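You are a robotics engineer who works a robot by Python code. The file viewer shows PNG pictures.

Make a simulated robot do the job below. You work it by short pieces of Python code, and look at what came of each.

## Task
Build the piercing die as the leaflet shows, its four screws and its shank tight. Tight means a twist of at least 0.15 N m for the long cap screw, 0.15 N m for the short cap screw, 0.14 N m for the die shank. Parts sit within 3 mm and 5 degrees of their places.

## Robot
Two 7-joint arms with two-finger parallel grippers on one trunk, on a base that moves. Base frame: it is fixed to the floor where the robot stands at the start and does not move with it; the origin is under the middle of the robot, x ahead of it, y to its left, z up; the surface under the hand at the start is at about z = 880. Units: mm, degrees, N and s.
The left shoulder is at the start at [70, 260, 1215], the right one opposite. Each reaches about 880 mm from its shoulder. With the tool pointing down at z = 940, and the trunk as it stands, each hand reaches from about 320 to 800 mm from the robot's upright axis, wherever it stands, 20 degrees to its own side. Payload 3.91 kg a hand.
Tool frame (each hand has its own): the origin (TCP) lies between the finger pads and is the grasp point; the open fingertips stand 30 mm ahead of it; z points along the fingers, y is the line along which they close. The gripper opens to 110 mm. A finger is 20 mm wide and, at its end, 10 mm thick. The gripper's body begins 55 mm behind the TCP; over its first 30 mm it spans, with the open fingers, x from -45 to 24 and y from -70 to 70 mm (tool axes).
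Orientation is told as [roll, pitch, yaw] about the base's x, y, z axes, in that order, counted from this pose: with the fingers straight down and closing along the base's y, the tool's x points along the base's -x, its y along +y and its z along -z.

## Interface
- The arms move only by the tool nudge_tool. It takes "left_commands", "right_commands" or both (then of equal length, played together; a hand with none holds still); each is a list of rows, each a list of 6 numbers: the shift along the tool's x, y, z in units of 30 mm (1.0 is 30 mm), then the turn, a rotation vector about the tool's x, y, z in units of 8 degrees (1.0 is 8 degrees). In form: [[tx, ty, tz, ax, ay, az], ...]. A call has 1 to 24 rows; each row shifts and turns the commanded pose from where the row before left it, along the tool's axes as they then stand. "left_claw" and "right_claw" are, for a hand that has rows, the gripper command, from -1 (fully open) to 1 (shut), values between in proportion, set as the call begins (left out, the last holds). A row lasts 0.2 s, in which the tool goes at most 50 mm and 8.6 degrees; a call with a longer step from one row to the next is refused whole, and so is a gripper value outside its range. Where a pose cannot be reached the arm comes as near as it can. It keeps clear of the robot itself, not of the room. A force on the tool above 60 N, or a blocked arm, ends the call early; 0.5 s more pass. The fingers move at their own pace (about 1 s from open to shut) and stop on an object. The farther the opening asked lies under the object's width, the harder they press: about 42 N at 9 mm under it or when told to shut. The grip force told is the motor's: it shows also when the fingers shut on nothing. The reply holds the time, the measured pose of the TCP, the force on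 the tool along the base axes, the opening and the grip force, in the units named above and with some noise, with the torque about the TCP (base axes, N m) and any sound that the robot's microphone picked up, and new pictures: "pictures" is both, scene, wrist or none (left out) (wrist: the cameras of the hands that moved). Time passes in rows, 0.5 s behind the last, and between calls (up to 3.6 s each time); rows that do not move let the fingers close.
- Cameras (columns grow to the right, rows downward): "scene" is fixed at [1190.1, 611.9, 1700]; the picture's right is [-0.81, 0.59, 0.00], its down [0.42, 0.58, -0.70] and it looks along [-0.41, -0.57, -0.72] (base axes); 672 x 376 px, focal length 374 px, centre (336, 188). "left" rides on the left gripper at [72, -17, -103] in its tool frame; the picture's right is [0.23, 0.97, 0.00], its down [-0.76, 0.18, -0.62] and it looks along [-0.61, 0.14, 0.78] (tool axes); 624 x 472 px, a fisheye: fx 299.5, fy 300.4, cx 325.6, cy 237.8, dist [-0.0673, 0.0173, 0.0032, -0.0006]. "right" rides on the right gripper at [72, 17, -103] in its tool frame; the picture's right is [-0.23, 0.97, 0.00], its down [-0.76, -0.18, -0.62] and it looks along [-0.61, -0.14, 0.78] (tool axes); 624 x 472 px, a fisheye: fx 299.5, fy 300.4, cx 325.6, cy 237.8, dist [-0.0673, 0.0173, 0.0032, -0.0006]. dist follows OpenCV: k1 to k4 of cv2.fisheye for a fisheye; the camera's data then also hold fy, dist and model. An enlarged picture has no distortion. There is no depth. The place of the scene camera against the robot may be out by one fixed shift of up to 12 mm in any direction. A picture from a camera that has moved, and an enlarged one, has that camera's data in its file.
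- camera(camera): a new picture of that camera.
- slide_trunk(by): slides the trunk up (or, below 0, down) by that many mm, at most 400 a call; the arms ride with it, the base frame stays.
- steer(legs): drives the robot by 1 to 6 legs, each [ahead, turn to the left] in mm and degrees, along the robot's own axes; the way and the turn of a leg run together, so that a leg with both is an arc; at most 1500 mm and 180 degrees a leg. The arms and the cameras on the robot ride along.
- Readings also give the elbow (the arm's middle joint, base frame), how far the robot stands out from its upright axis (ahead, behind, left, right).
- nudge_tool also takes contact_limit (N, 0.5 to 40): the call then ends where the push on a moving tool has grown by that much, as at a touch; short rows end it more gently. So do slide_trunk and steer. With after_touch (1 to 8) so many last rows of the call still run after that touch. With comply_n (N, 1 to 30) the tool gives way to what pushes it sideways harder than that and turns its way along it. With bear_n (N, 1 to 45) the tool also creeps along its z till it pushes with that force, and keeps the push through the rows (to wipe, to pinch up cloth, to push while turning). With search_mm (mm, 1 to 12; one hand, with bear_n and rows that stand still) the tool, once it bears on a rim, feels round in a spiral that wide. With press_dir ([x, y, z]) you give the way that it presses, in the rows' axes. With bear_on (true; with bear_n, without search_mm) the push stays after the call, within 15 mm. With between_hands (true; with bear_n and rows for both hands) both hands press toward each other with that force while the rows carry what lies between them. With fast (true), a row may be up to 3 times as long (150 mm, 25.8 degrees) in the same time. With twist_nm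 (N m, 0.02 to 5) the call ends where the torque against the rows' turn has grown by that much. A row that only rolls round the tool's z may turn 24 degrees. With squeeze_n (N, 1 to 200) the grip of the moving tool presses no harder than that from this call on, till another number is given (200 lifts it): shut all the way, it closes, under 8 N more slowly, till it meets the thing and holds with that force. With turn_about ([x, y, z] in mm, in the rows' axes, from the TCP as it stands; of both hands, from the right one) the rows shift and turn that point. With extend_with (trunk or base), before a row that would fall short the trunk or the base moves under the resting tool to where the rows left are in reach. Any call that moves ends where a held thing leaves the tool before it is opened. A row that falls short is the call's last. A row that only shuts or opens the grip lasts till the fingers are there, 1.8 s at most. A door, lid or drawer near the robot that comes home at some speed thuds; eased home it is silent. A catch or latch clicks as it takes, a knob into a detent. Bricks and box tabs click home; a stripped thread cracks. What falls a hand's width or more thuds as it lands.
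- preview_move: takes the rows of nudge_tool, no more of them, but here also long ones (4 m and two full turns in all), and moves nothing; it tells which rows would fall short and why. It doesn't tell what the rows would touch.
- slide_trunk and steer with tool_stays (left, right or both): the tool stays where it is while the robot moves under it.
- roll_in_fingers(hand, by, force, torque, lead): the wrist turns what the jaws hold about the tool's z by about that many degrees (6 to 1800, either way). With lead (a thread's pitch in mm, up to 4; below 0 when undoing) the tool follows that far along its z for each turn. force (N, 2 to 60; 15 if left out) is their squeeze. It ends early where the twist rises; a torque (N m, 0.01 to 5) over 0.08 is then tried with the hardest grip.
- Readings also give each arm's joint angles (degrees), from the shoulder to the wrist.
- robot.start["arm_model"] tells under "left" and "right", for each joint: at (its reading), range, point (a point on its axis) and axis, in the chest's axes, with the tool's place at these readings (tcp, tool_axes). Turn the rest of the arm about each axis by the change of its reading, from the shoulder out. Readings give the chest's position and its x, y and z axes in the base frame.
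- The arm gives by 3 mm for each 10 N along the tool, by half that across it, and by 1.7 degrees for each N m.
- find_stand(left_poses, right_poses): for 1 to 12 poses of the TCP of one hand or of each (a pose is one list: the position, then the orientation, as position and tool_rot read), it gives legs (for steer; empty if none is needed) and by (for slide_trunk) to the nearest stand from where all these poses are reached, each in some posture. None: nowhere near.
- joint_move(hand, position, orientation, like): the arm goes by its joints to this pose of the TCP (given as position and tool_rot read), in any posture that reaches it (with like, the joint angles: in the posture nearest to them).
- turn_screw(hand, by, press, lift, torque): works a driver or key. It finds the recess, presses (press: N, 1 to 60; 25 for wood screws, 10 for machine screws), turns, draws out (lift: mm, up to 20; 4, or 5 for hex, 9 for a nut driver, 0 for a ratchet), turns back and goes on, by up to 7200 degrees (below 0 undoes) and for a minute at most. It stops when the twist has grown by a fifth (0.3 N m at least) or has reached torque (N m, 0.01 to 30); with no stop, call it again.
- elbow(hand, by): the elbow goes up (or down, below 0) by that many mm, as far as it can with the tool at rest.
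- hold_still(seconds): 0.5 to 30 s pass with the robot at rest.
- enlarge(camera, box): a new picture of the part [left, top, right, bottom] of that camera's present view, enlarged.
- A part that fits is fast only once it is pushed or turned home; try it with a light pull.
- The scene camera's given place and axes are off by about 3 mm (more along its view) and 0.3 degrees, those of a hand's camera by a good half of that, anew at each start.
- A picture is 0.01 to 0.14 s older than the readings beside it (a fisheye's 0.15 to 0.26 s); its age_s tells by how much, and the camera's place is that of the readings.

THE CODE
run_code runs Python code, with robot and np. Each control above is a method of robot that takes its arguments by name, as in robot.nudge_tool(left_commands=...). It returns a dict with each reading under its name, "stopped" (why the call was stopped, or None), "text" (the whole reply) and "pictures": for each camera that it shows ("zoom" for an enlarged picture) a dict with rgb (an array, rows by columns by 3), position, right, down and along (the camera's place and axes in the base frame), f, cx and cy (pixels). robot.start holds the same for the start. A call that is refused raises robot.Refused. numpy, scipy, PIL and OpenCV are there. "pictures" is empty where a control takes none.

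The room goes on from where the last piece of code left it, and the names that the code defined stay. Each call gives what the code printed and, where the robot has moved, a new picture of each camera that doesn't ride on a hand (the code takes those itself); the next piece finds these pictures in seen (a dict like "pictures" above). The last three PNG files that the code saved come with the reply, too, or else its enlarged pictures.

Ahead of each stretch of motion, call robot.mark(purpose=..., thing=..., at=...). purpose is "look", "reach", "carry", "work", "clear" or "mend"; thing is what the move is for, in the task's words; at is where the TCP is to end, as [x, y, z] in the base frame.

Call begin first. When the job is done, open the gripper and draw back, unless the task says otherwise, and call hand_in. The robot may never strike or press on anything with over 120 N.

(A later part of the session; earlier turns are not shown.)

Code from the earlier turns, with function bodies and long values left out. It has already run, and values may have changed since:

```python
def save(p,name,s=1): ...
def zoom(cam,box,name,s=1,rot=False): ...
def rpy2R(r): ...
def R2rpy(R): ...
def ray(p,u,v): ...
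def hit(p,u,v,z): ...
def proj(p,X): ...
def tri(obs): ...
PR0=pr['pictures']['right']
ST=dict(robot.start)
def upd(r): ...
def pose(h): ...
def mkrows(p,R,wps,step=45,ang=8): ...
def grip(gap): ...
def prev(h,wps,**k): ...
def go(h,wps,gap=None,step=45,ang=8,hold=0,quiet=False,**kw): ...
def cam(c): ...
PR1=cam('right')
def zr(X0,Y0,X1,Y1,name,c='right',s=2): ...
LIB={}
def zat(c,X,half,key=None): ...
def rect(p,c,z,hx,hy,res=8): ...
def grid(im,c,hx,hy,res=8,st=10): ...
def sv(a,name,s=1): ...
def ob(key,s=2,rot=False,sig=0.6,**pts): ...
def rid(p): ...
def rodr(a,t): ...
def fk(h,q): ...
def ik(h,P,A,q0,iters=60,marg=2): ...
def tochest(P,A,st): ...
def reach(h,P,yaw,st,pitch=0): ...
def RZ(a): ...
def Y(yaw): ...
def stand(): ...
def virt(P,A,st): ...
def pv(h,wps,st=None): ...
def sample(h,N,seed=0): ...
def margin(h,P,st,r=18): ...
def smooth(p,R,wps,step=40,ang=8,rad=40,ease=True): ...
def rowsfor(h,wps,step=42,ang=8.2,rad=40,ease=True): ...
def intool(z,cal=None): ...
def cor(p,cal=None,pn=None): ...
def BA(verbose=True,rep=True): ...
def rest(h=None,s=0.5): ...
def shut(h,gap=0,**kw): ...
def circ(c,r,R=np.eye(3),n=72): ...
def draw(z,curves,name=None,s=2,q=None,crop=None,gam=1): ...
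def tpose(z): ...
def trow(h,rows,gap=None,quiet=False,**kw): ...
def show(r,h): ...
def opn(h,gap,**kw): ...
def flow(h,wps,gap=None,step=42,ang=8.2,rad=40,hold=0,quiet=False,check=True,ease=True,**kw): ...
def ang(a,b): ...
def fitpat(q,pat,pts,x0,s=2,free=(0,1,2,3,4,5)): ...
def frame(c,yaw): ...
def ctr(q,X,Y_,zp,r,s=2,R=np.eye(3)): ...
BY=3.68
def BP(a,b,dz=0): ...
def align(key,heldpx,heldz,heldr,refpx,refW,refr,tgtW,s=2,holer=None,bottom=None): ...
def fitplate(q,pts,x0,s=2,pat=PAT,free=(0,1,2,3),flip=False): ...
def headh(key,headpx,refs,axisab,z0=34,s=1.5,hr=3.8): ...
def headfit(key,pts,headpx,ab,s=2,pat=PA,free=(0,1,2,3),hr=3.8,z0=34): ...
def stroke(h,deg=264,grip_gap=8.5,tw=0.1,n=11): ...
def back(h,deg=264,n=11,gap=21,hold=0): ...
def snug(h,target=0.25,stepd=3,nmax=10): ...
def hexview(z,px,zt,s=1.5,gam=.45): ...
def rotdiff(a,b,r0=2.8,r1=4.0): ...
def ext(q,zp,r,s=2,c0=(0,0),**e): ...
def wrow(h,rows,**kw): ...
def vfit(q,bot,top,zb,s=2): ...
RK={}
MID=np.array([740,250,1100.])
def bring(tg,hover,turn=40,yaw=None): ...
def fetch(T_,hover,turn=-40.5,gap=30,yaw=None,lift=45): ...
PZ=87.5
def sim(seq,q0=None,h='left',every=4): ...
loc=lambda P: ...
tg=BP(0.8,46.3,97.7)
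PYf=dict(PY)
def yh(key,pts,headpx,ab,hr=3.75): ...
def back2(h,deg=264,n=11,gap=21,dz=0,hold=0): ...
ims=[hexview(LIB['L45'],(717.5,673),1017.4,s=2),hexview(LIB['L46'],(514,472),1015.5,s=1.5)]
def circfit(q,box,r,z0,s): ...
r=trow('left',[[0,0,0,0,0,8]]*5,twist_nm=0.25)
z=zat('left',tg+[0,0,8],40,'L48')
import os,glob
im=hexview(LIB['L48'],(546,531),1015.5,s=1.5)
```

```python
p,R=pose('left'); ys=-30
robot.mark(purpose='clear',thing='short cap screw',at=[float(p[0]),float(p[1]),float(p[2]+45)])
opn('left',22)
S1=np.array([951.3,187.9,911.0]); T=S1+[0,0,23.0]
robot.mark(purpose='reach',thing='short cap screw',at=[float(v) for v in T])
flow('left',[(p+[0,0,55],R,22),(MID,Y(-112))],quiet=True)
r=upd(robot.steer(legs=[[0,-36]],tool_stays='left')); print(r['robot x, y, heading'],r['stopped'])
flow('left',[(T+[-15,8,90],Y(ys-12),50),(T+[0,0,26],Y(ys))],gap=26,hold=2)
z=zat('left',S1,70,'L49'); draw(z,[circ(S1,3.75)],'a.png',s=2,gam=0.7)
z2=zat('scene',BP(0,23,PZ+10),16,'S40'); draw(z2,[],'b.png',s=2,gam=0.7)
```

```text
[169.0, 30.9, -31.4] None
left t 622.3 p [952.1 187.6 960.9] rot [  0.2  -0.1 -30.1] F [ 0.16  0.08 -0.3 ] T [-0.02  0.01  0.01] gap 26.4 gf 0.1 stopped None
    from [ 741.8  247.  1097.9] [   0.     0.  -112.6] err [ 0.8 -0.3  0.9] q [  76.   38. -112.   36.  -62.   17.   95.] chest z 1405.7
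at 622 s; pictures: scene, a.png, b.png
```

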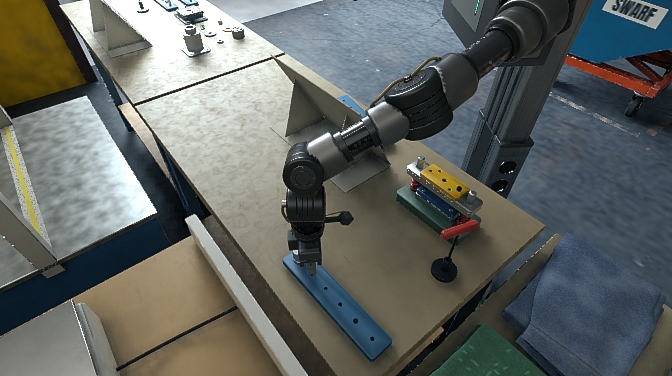

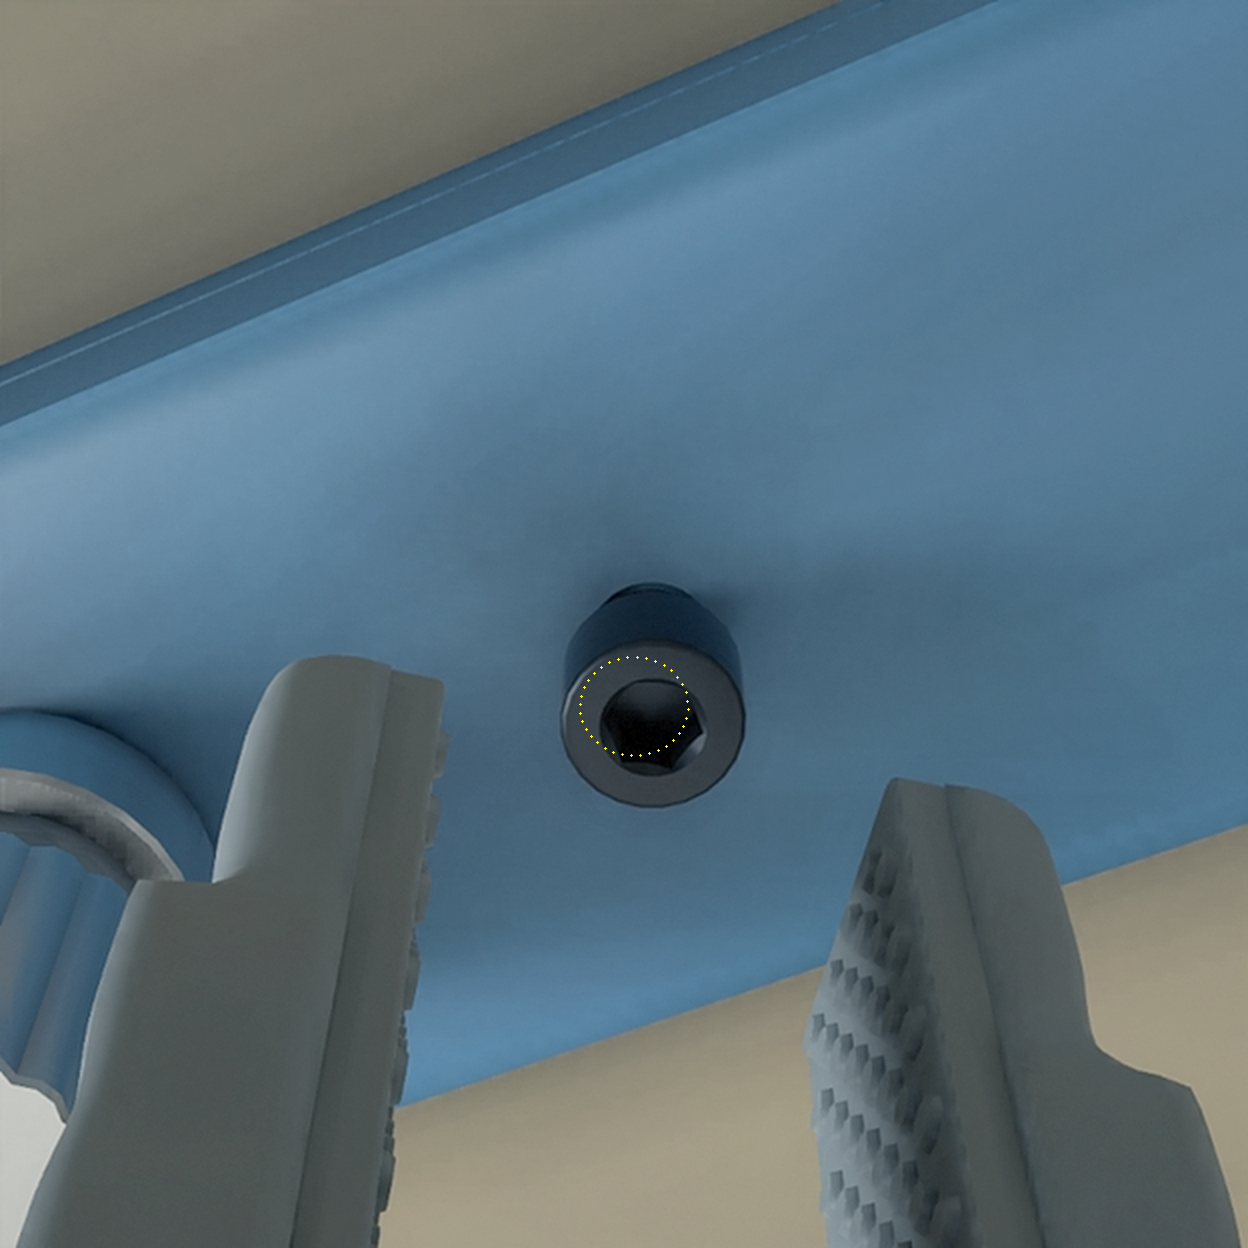

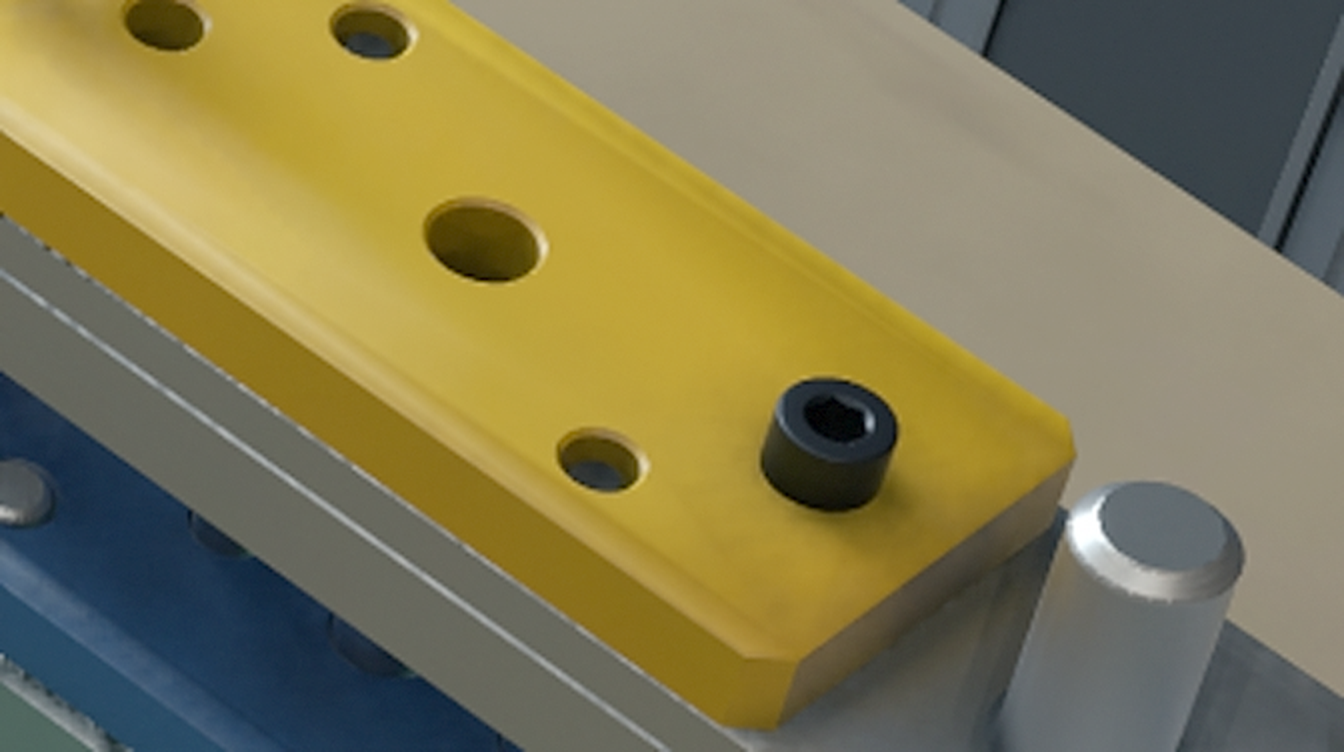

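```python
q=cor(LIB['L49']); c=ctr(q,653,727.5,911,3.75); print(c, tri([(q,653/2,727.5/2),(cor(LIB['S37']),663.5/2,375/2)]))
zs=zat('left',RK['sh']-[0,0,20],70,'L50'); draw(zs,[circ(RK['sh'],13)],'b.png',s=2,gam=0.7)
T=np.r_[c[:2],934.3]
flow('left',[(T,Y(ys))],hold=1)
r=shut('left')
z=zat('left',c,60,'L51'); qi=intool(z)
draw(z,[circ([0,0,23.3],3.75),circ([0,0,23.3],6.5)],'a.png',s=2,q=qi,gam=0.7)
```

```text
[953.22 188.69 911.  ] (array([951.83, 189.25, 913.42]), [0.25, 0.25])
left t 623.2 p [952.6 187.9 933.3] rot [ -0.3  -0.1 -30.2] F [-0.3  0.1  0.2] T [-0.01 -0.03  0.02] gap 26.4 gf 0.0 stopped None
    from [952.1 187.6 960.9] [  0.2  -0.1 -30.1] err [-0.62 -0.79 -1.  ] q [  72.   33. -115.   25.  -59.   24.   93.] chest z 1405.7
left t 623.9 p [953.3 187.4 933. ] rot [ -0.3  -0.2 -30.2] F [ 0.52 -0.12  0.23] T [-0.01 -0.02 -0.01] gap 11.8 gf 41.8 stopped None
at 624 s; pictures: scene, b.png, a.png
```

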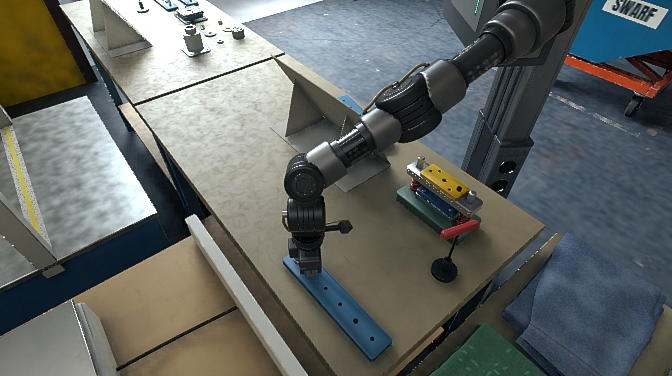

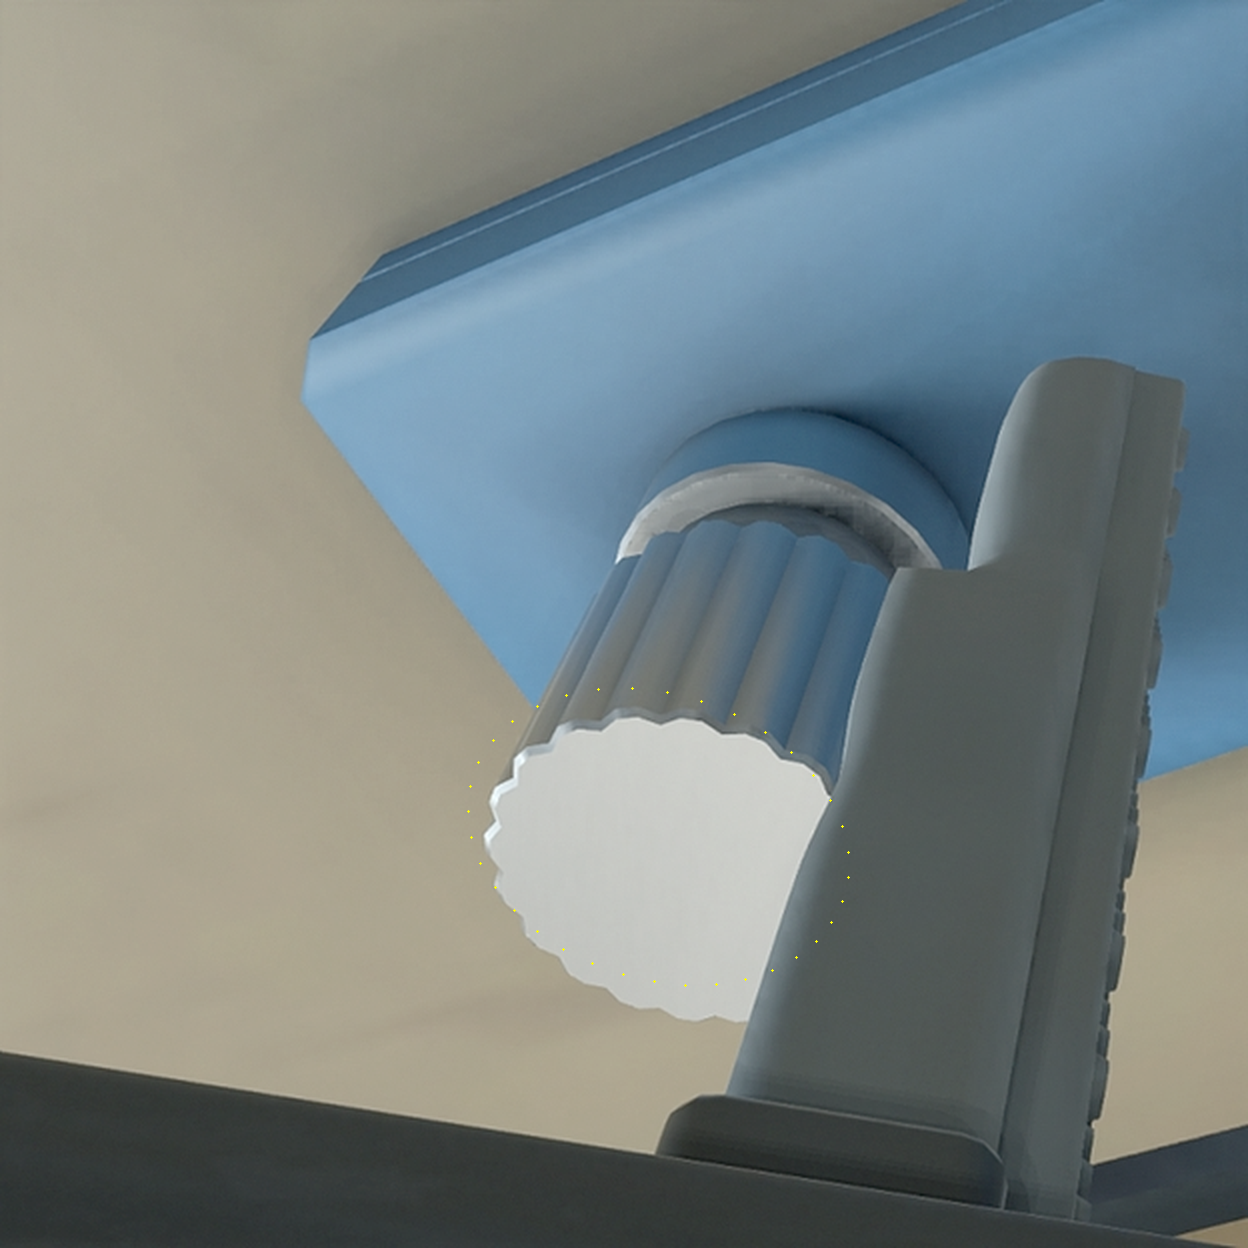

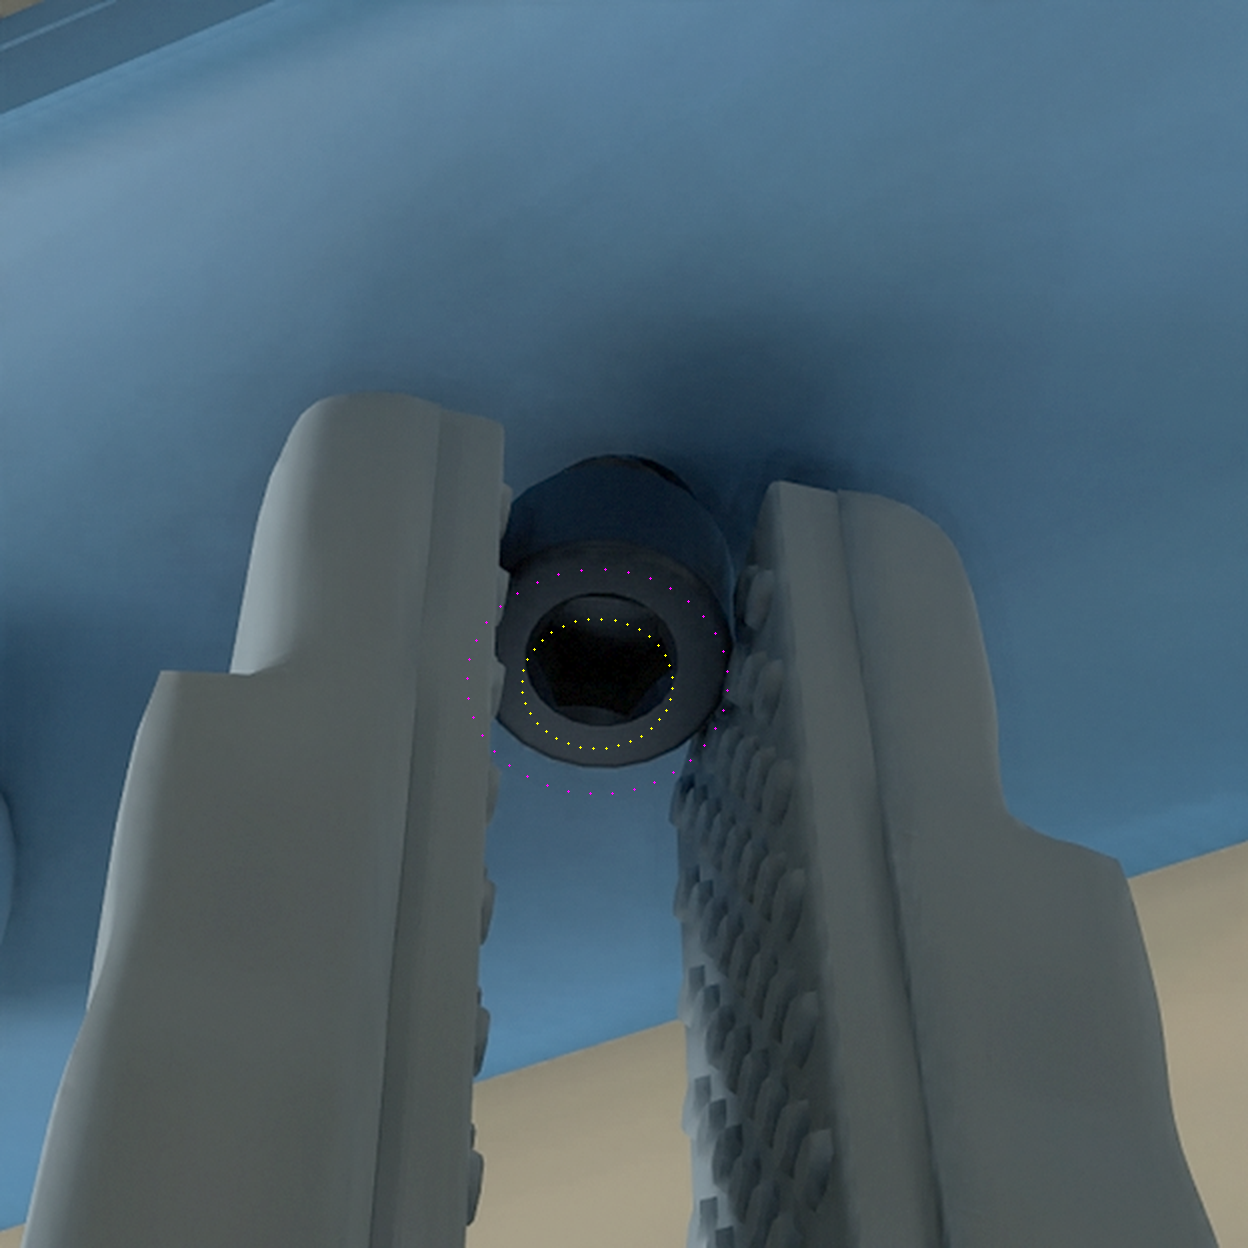

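```python
print(circfit(qi,[526,593,677,725],3.75,23,2), circfit(qi,[471,540,731,767],6.4,23,2))
tg=BP(0.8,-45.8,97.7)
robot.mark(purpose='carry',thing='short cap screw',at=[float(tg[0]),float(tg[1]),1043.])
bring(tg-Y(ys)@[1.8,0,0],60,turn=36.5,yaw=ys)
z=zat('left',tg+[0,8,10],90,'L52'); draw(z,[circ(tg,5.1)],'a.png',s=2,gam=0.7)
z2=zat('scene',tg+[0,0,15],16,'S41'); draw(z2,[],'b.png',s=2,gam=0.7)
```

```text
(array([ 1.55, -0.16, 23.11]), np.float64(0.3227886038914676)) (array([ 2.21, -0.35, 22.28]), np.float64(0.42223329352964356))
[169.2, 30.3, 4.8] None
left t 634.7 p [ 554.2  169.8 1065.3] rot [  0.    0.3 -30.2] F [-0.05 -0.37 -0.1 ] T [ 0.04 -0.02  0.03] gap 11.7 gf 41.8 stopped None
    from [ 740.6  249.7 1103.2] [ -0.1   0.4 -29.7] err [ 0.05 -0.52 -1.7 ] q [  94.   13. -112.  121.  -70.   -8.  160.] chest z 1404.1
at 635 s; pictures: scene, a.png, b.png
```

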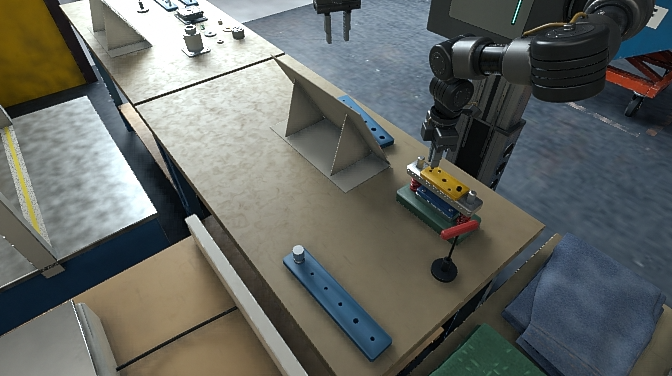

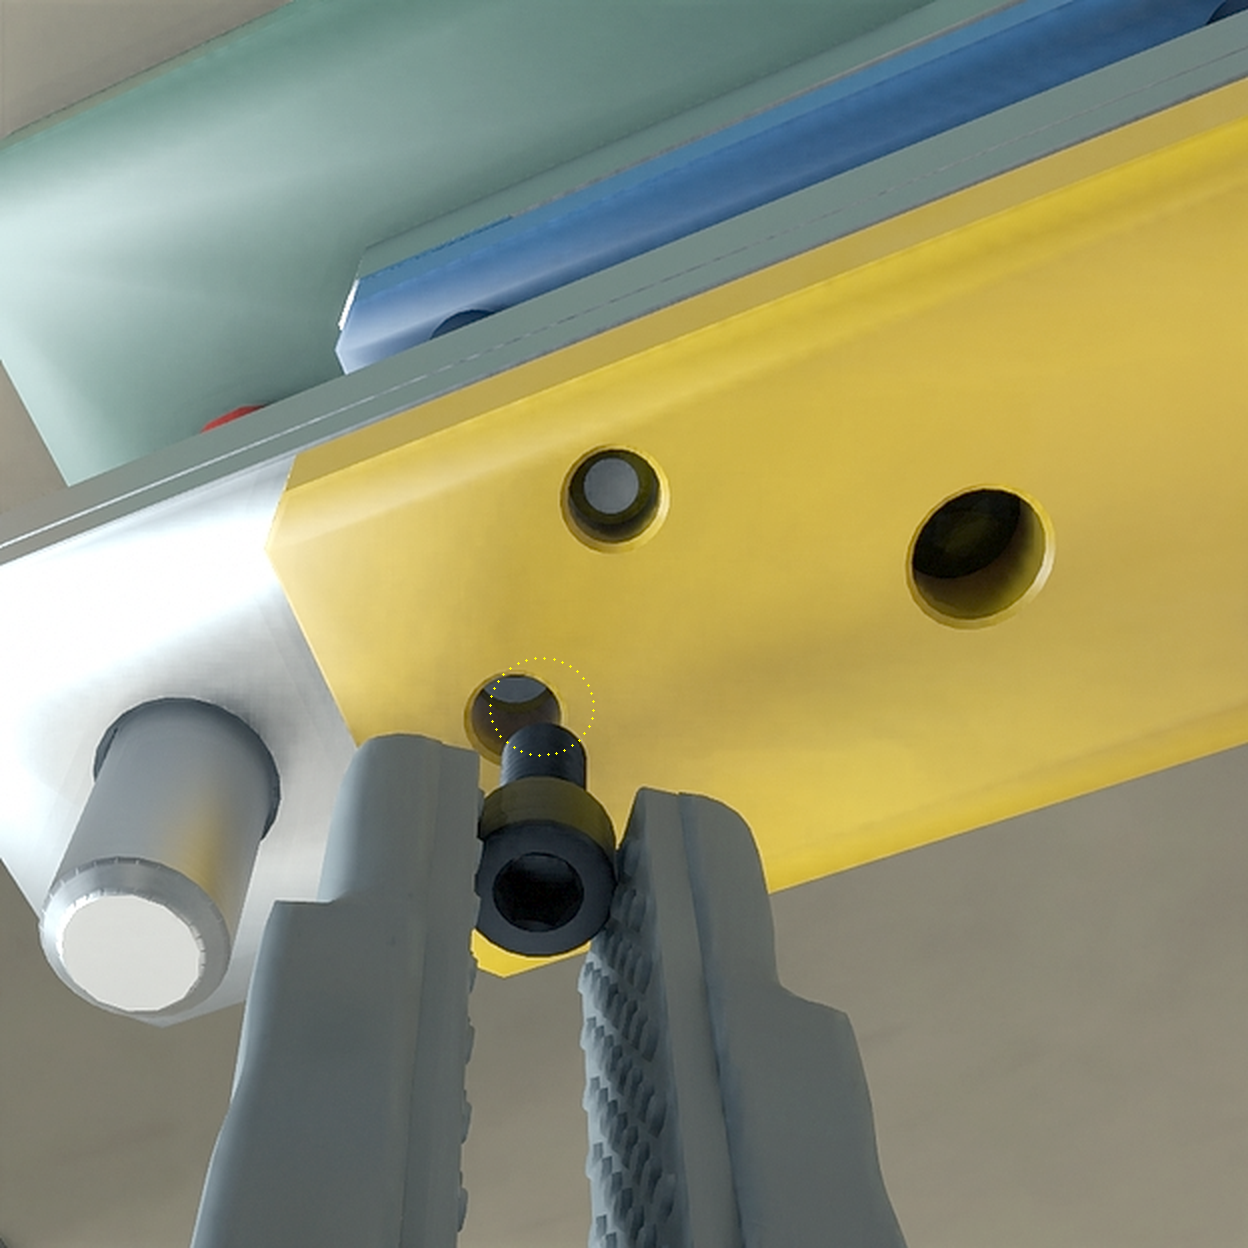

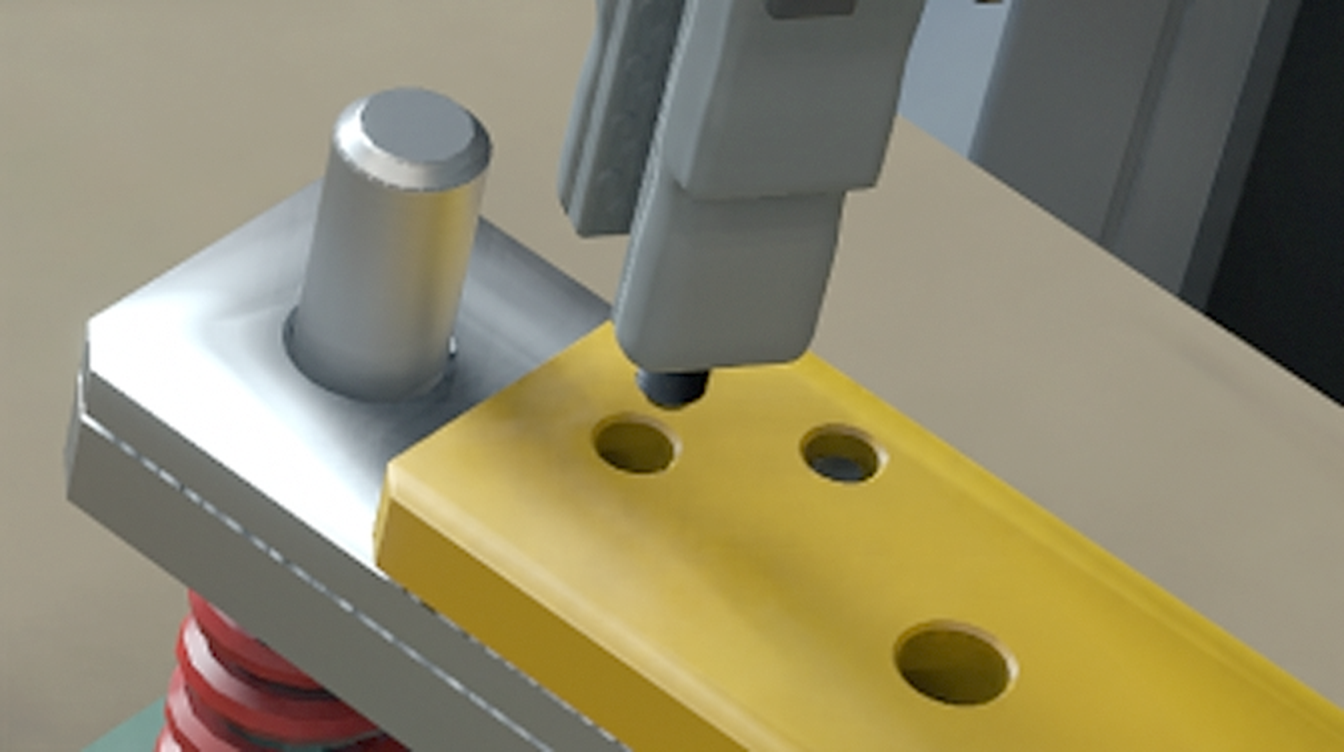

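```python
z=LIB['L52'];q=cor(z);qi=intool(z);tp,tR=z['tp'],z['tR']
PYf.update(d1=(-24,-62,0.01),d2=(-28,-58,0.01),d3=(24,-62,0.01),d4=(28,-58,0.01))
xp,Rp,e=fitplate(q,dict(C=(980,556),pR=(615,498.5),SR=(516,718.5),d2=(286,488),d1=(266,548),d4=(503,977)),[*BP(0,0,97.7),BY],pat=PYf)
print(xp,e)
hole=tR.T@(xp[:3]+Rp@[0,-46,0]-tp); hole2=ext(qi,hole[2],5.1,l=464,t=670)
head=ctr(qi,538,891,22.3,3.75)
print(hole,hole2,head)
for L in (45.3,46.3,47.3): print(L,ext(qi,L-0.6+0.7,4,t=723,m=544.5))
```

```text
[ 550.39  214.45 1007.1     3.04    0.      0.  ] 3.010287345612994
[ 0.24 -1.8  58.2 ] [ 0.12 -1.87 58.2 ] [ 2.21 -0.28 22.3 ]
45.3 [ 2.33  0.43 45.4 ]
46.3 [ 1.87  0.55 46.4 ]
47.3 [ 1.41  0.67 47.4 ]
at 635 s; pictures: none, as the robot has not moved
```

```python
r=trow('left',[[-1.75,-2.1,3],[0,0,4],[0,0,3]]+[[0,0,2]]*6+[[0,0,1.0]]*5,contact_limit=6)
print(ST['left_position'],ST['left_wrist_force'],ST['left_joint angles'])
z=zat('left',tg+[0,8,5],90,'L53'); draw(z,[],'a.png',s=2,gam=0.7)
```

```text
left t 638.0 p [ 555.3  167.8 1043.5] rot [  0.    0.3 -30.2] F [1.2 2.5 0.2] T [ 0.   -0.04  0.02] gap 11.9 gf 41.5 stopped stopped in row 14 (left hand): the force on the tool changed by as much as was asked; the commanded pose now lies on the row's line, as far along as the tool got
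    stopped in row 14 (left hand): the force on the tool changed by as much as was asked; the commanded pose now lies on the row's line, as far along as the tool got
[555.3, 167.8, 1043.5] [1.2, 2.5, 0.2] [90.7, 12.5, -113.3, 118.4, -69.2, -10.0, 158.6]
at 638 s; pictures: scene, a.png
```

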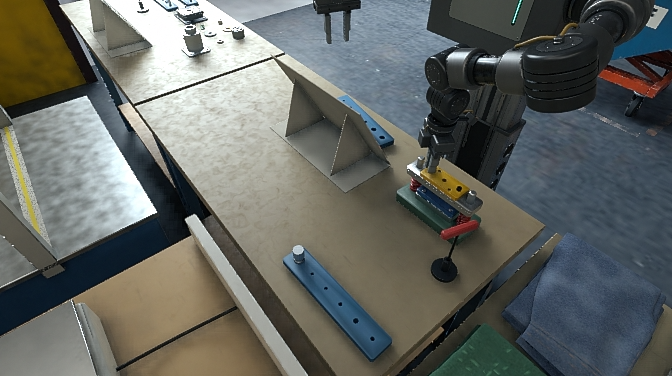

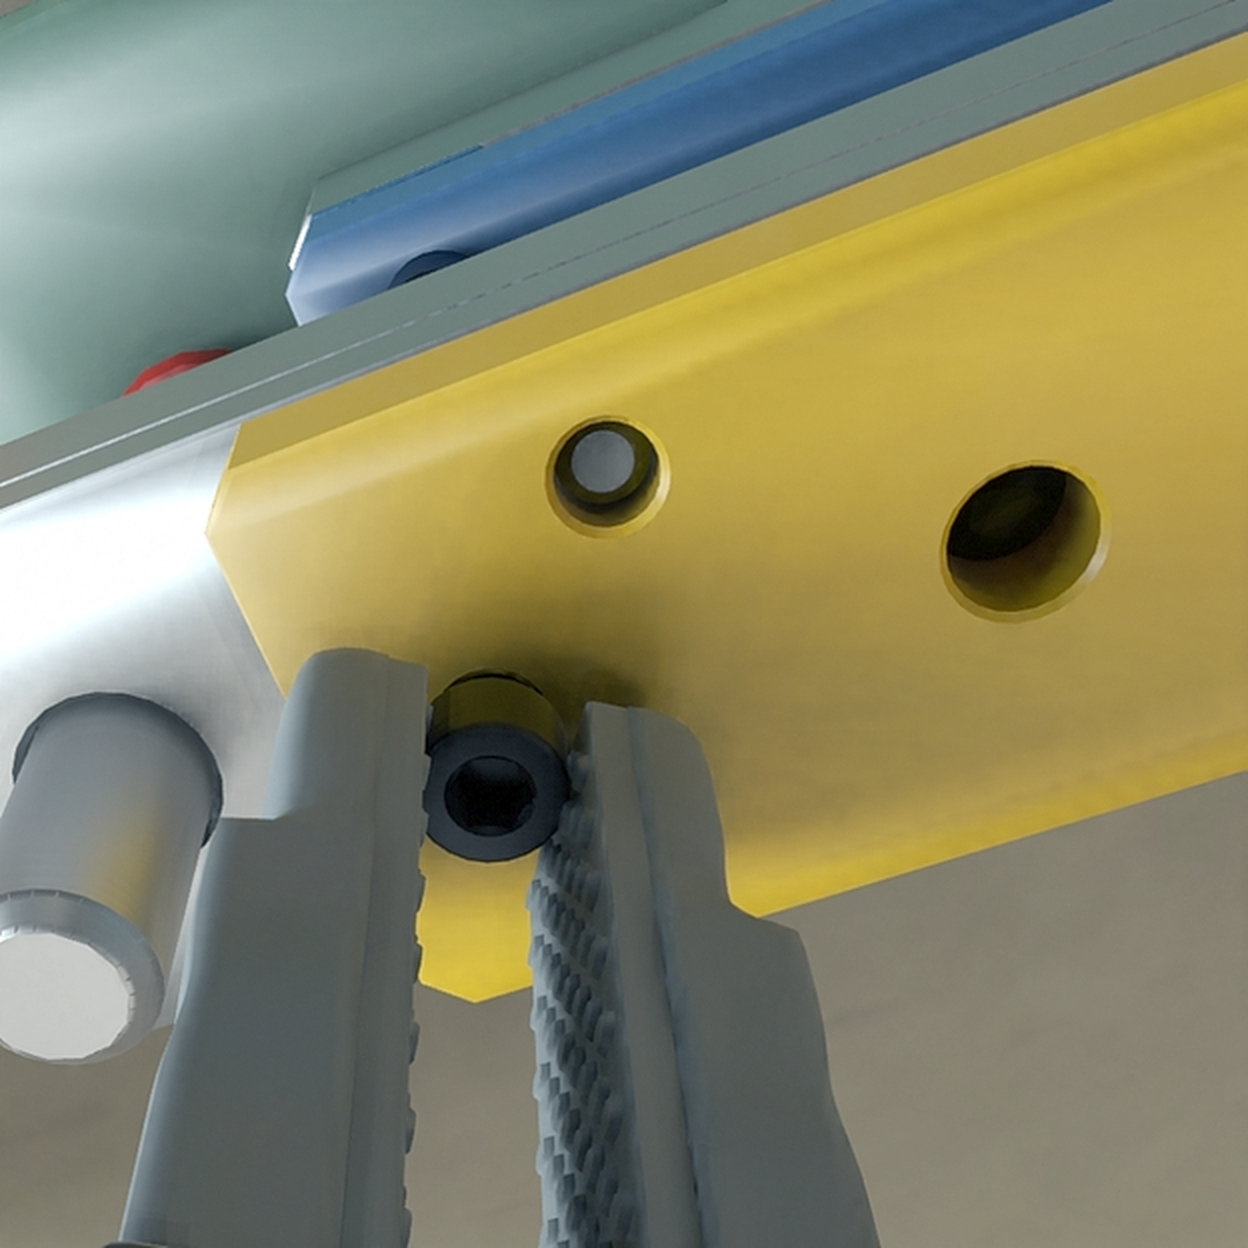

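```python
x=yh('L53',dict(C=(1026,540.5),pR=(608,477),d2=(231,468),d1=(207,531),d4=(477,1002)),(490,795),(0,-46))
print(ctr(intool(LIB['L53']),490,795,22.3,3.75), pose('left')[1].T@np.array(ST['left_wrist_force']))
```

```text
plate [ 550.36  215.5  1007.06    3.21] fit 2.0 px; head top over plate 12.9 (miss 5.0 px) head in tool [ 2.82  0.34 23.56]
[ 3.43 -0.23 22.3 ] [ 0.22  2.76 -0.2 ]
at 638 s; pictures: none, as the robot has not moved
```

```python
robot.mark(purpose='work',thing='short cap screw',at=[553.0,169.6,1039.0])
try:
    r=trow('left',[[0,0.3,1.4]]+[[0,0,0,0,0,24]]*13,twist_nm=0.13,turn_about=[2.8,0,0]); print(r['left_joint angles'])
    ok=True
except robot.Refused as ex:
    print(ex); ok=False
if ok and not r['stopped']:
    opn('left',21)
    r=trow('left',[[2.8,0,0.5]]+[[0,0,0,0,0,-24]]*13+[[0,0,0]]*2)
    z=zat('left',tg+[0,8,5],90,'L54'); draw(z,[],'a.png',s=2,gam=0.7)
```

```text
left t 641.2 p [ 555.7  171.2 1041.8] rot [ 0.2 -0.2 17.8] F [1.6 1.  0.8] T [-0.03 -0.08 -0.03] gap 11.9 gf 41.9 stopped None
[99.7, 7.8, -127.1, 119.5, -54.1, -8.0, -151.4]
left t 645.4 p [ 552.6  169.4 1040.7] rot [  0.    0.  -29.8] F [-0.11  0.   -0.27] T [0.01 0.03 0.02] gap 20.7 gf 0.1 stopped None
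at 645 s; pictures: scene, a.png
```

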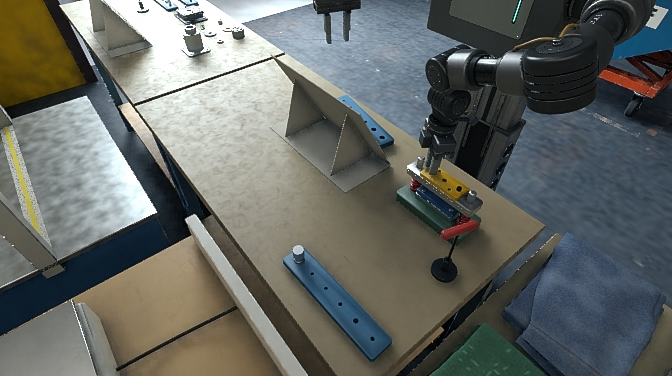

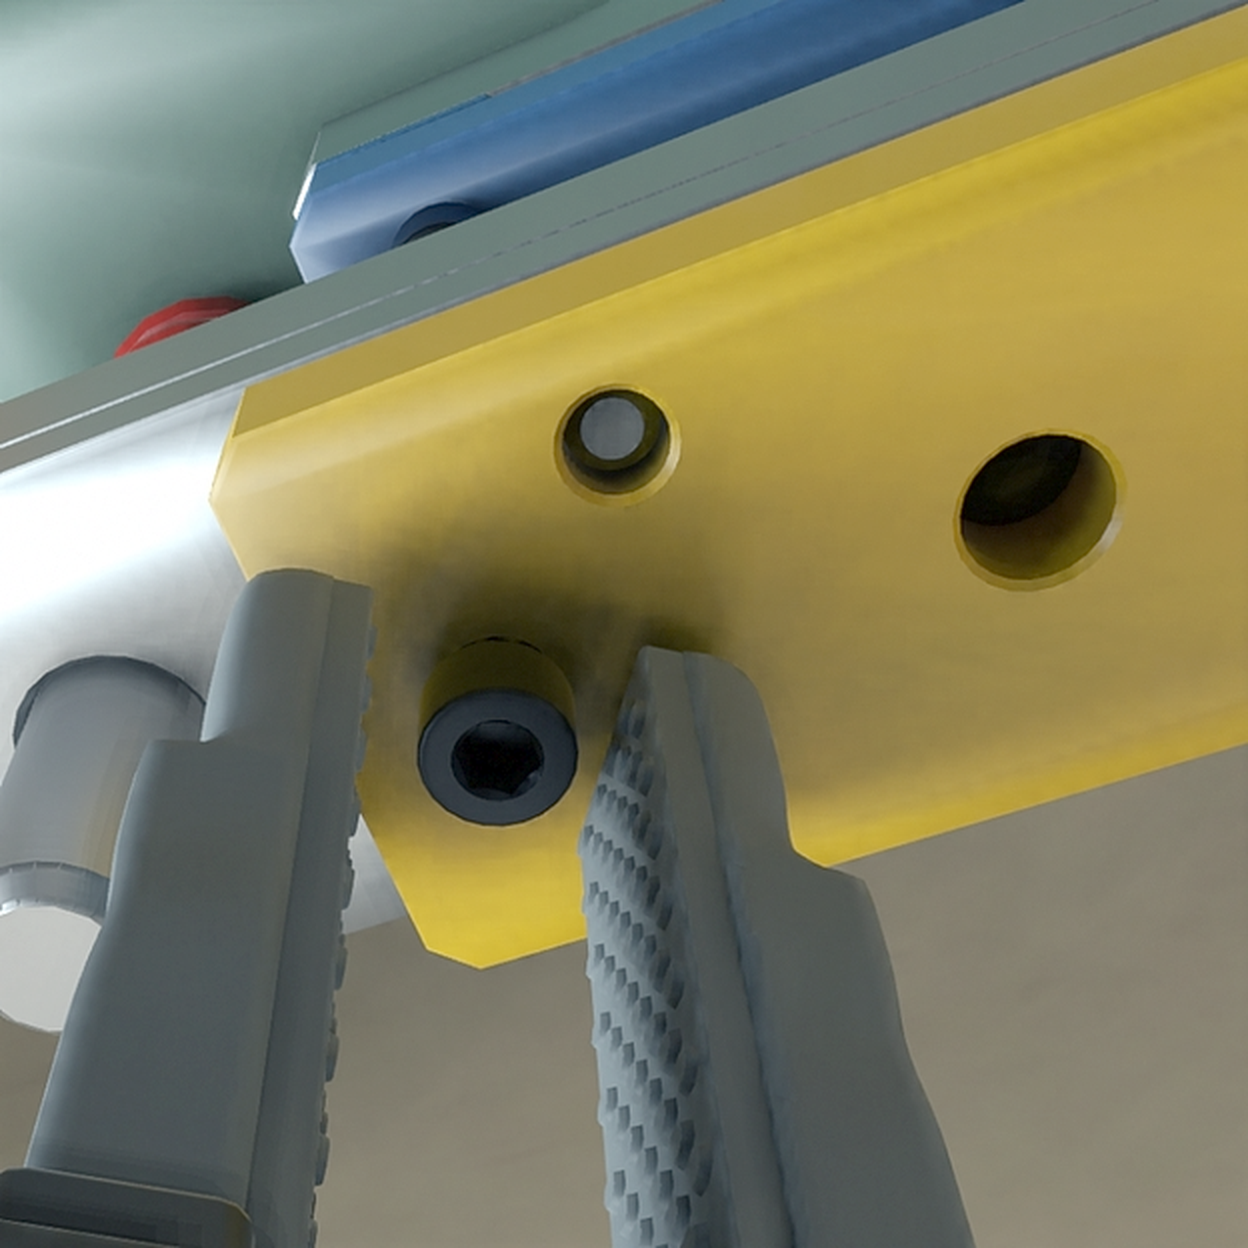

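```python
x=yh('L54',dict(C=(1039.5,510),pR=(618,444.5),d2=(234,434),d1=(211,499),d4=(480,969),d3=(428,949)),(497,760),(0,-46))
```

```text
plate [ 550.02  216.75 1005.98    3.45] fit 2.5 px; head top over plate 11.9 (miss 4.3 px) head in tool [ 0.55  1.34 22.82]
at 645 s; pictures: none, as the robot has not moved
```

```python
r=trow('left',[[0.2,0.9,0],[0,0,0],[0,0,0]],gap=6.5)
r=trow('left',[[0,0,0,0,0,24]]*13,twist_nm=0.11)
for i in range(3):
    if r['stopped']: break
    r=back2('left',deg=312,n=13,dz=0.8 if i<2 else 0,hold=2 if i==2 else 0); show(r,'left')
    if i<2: r=stroke('left',deg=312,n=13,grip_gap=6.5,tw=0.11)
z=zat('left',tg+[0,8,5],90,'L55'); draw(z,[],'a.png',s=2,gam=0.7)
```

```text
left t 646.5 p [ 552.1  169.9 1040.5] rot [  0.2   0.  -30.3] F [ 0.69  2.09 -0.21] T [ 0.02 -0.01 -0.01] gap 12.5 gf 22.9 stopped None
left t 650.1 p [ 552.3  169.8 1039.7] rot [ 0.1  0.  18. ] F [0.7 0.3 0.1] T [ 0.   -0.04  0.  ] gap 12.5 gf 22.9 stopped None
left t 655.3 p [ 550.8  170.5 1040.1] rot [  0.2  -0.1 -29.9] F [ 0.3  0.1 -0.8] T [ 0.05 -0.04  0.02] gap 20.9 gf 0.1 stopped None
grip (12.3, 24.1, [-0.6, 0.1, 0.0]) j7 158.9 -> -151.3
left t 659.1 p [ 552.1  169.  1039.2] rot [-0.2  0.1 18.1] F [-0.6  0.1  0.4] T [-0.01 -0.01 -0.05] gap 12.2 gf 24.3 stopped None
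left t 663.2 p [ 551.7  168.8 1039.7] rot [  0.    0.2 -29.8] F [0.5 0.2 0.3] T [ 0.01  0.   -0.01] gap 20.8 gf 0.1 stopped None
grip (12.0, 23.4, [0.7, 1.4, 1.5]) j7 158.7 -> -151.2
left t 666.8 p [ 551.9  168.4 1038.5] rot [-0.2 -0.2 17.6] F [0.9 2.1 0.1] T [ 0.08 -0.04  0.04] gap 12.0 gf 22.8 stopped None
left t 670.4 p [ 552.5  169.3 1038.9] rot [  0.1  -0.3 -30.1] F [-0.01 -0.1  -0.46] T [ 0.01 -0.02 -0.04] gap 20.9 gf 0.1 stopped None
at 670 s; pictures: scene, a.png
```

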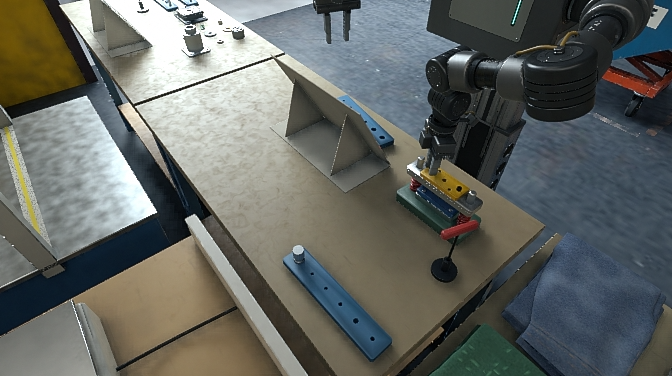

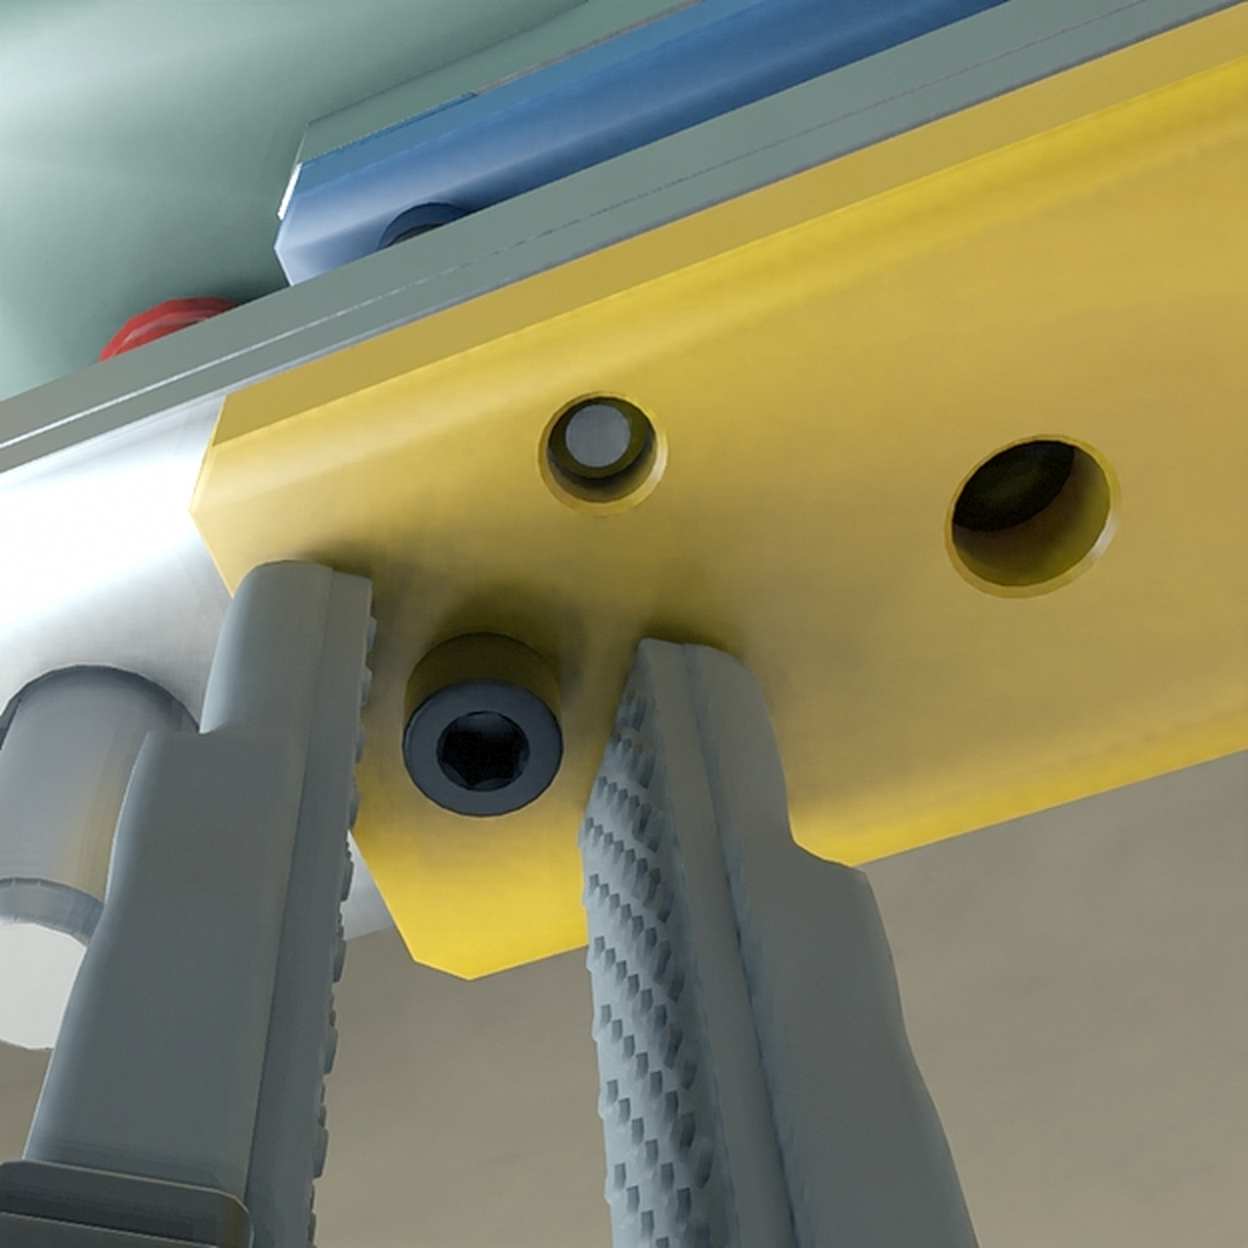

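```python
x=yh('L55',dict(C=(1033,516),pR=(603,453.5),d2=(213,446),d1=(191,511),d4=(470,980),d3=(416,960)),(483,751),(0,-46))
r=shut('left')
r=trow('left',[[0,0,0,0,0,13.3]]*24,twist_nm=0.15); print(r['left_joint angles'])
```

```text
plate [ 550.    215.39 1006.72    3.54] fit 1.9 px; head top over plate 8.5 (miss 3.7 px) head in tool [-0.08  0.28 23.68]
left t 671.0 p [ 552.7  169.5 1038.8] rot [  0.1  -0.3 -30.1] F [-0.15 -0.06  0.21] T [-0.02  0.02  0.  ] gap 11.3 gf 41.5 stopped None
left t 675.0 p [ 554.2  168.5 1039.7] rot [ -0.1   0.1 113.2] F [ 0.5 -1.6  0.5] T [ 0.06 -0.02 -0.08] gap 11.3 gf 42.1 stopped stopped in row 18 (left hand): the torque grew by the amount asked; the commanded pose is now the measured one
    stopped in row 18 (left hand): the torque grew by the amount asked; the commanded pose is now the measured one
[96.0, 9.5, -122.8, 119.1, -59.1, -9.7, -56.5]
at 675 s; pictures: scene
```

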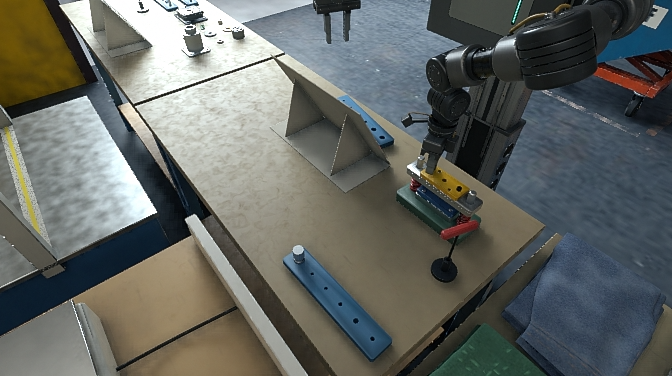

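```python
r=snug('left',0.24,stepd=4,nmax=8)
```

```text
[(109.5, 0.13), (105.5, 0.15), (101.9, 0.17), (97.8, 0.24)]
left t 677.2 p [ 551.8  169.5 1037.8] rot [-0.1  0.1 97.8] F [-0.8 -0.4  0.9] T [0.   0.   0.24] gap 11.8 gf 42.3 stopped None
at 677 s; pictures: scene
```

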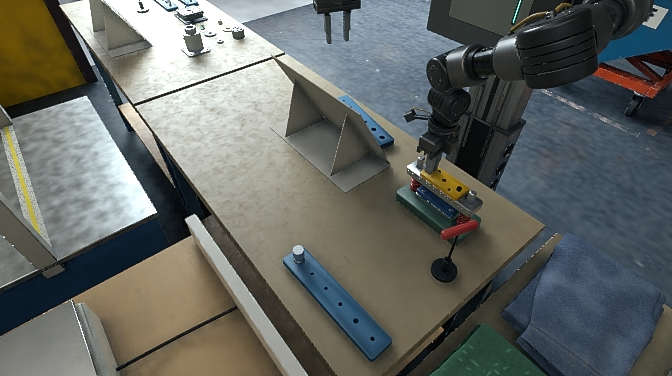

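```python
r=trow('left',[[0,0,0,0,0,3]])
for i in range(2):
    r=upd(robot.hold_still(seconds=0.5)); print(r['left_wrist_torque'])
```

```text
left t 677.8 p [ 551.4  169.6 1037.8] rot [ 0.   0.3 94.8] F [-1.3 -1.9 -0.6] T [-0.06  0.04  0.21] gap 11.9 gf 42.1 stopped None
[-0.03, 0.03, 0.09]
[-0.05, 0.01, 0.14]
at 679 s; pictures: scene
```

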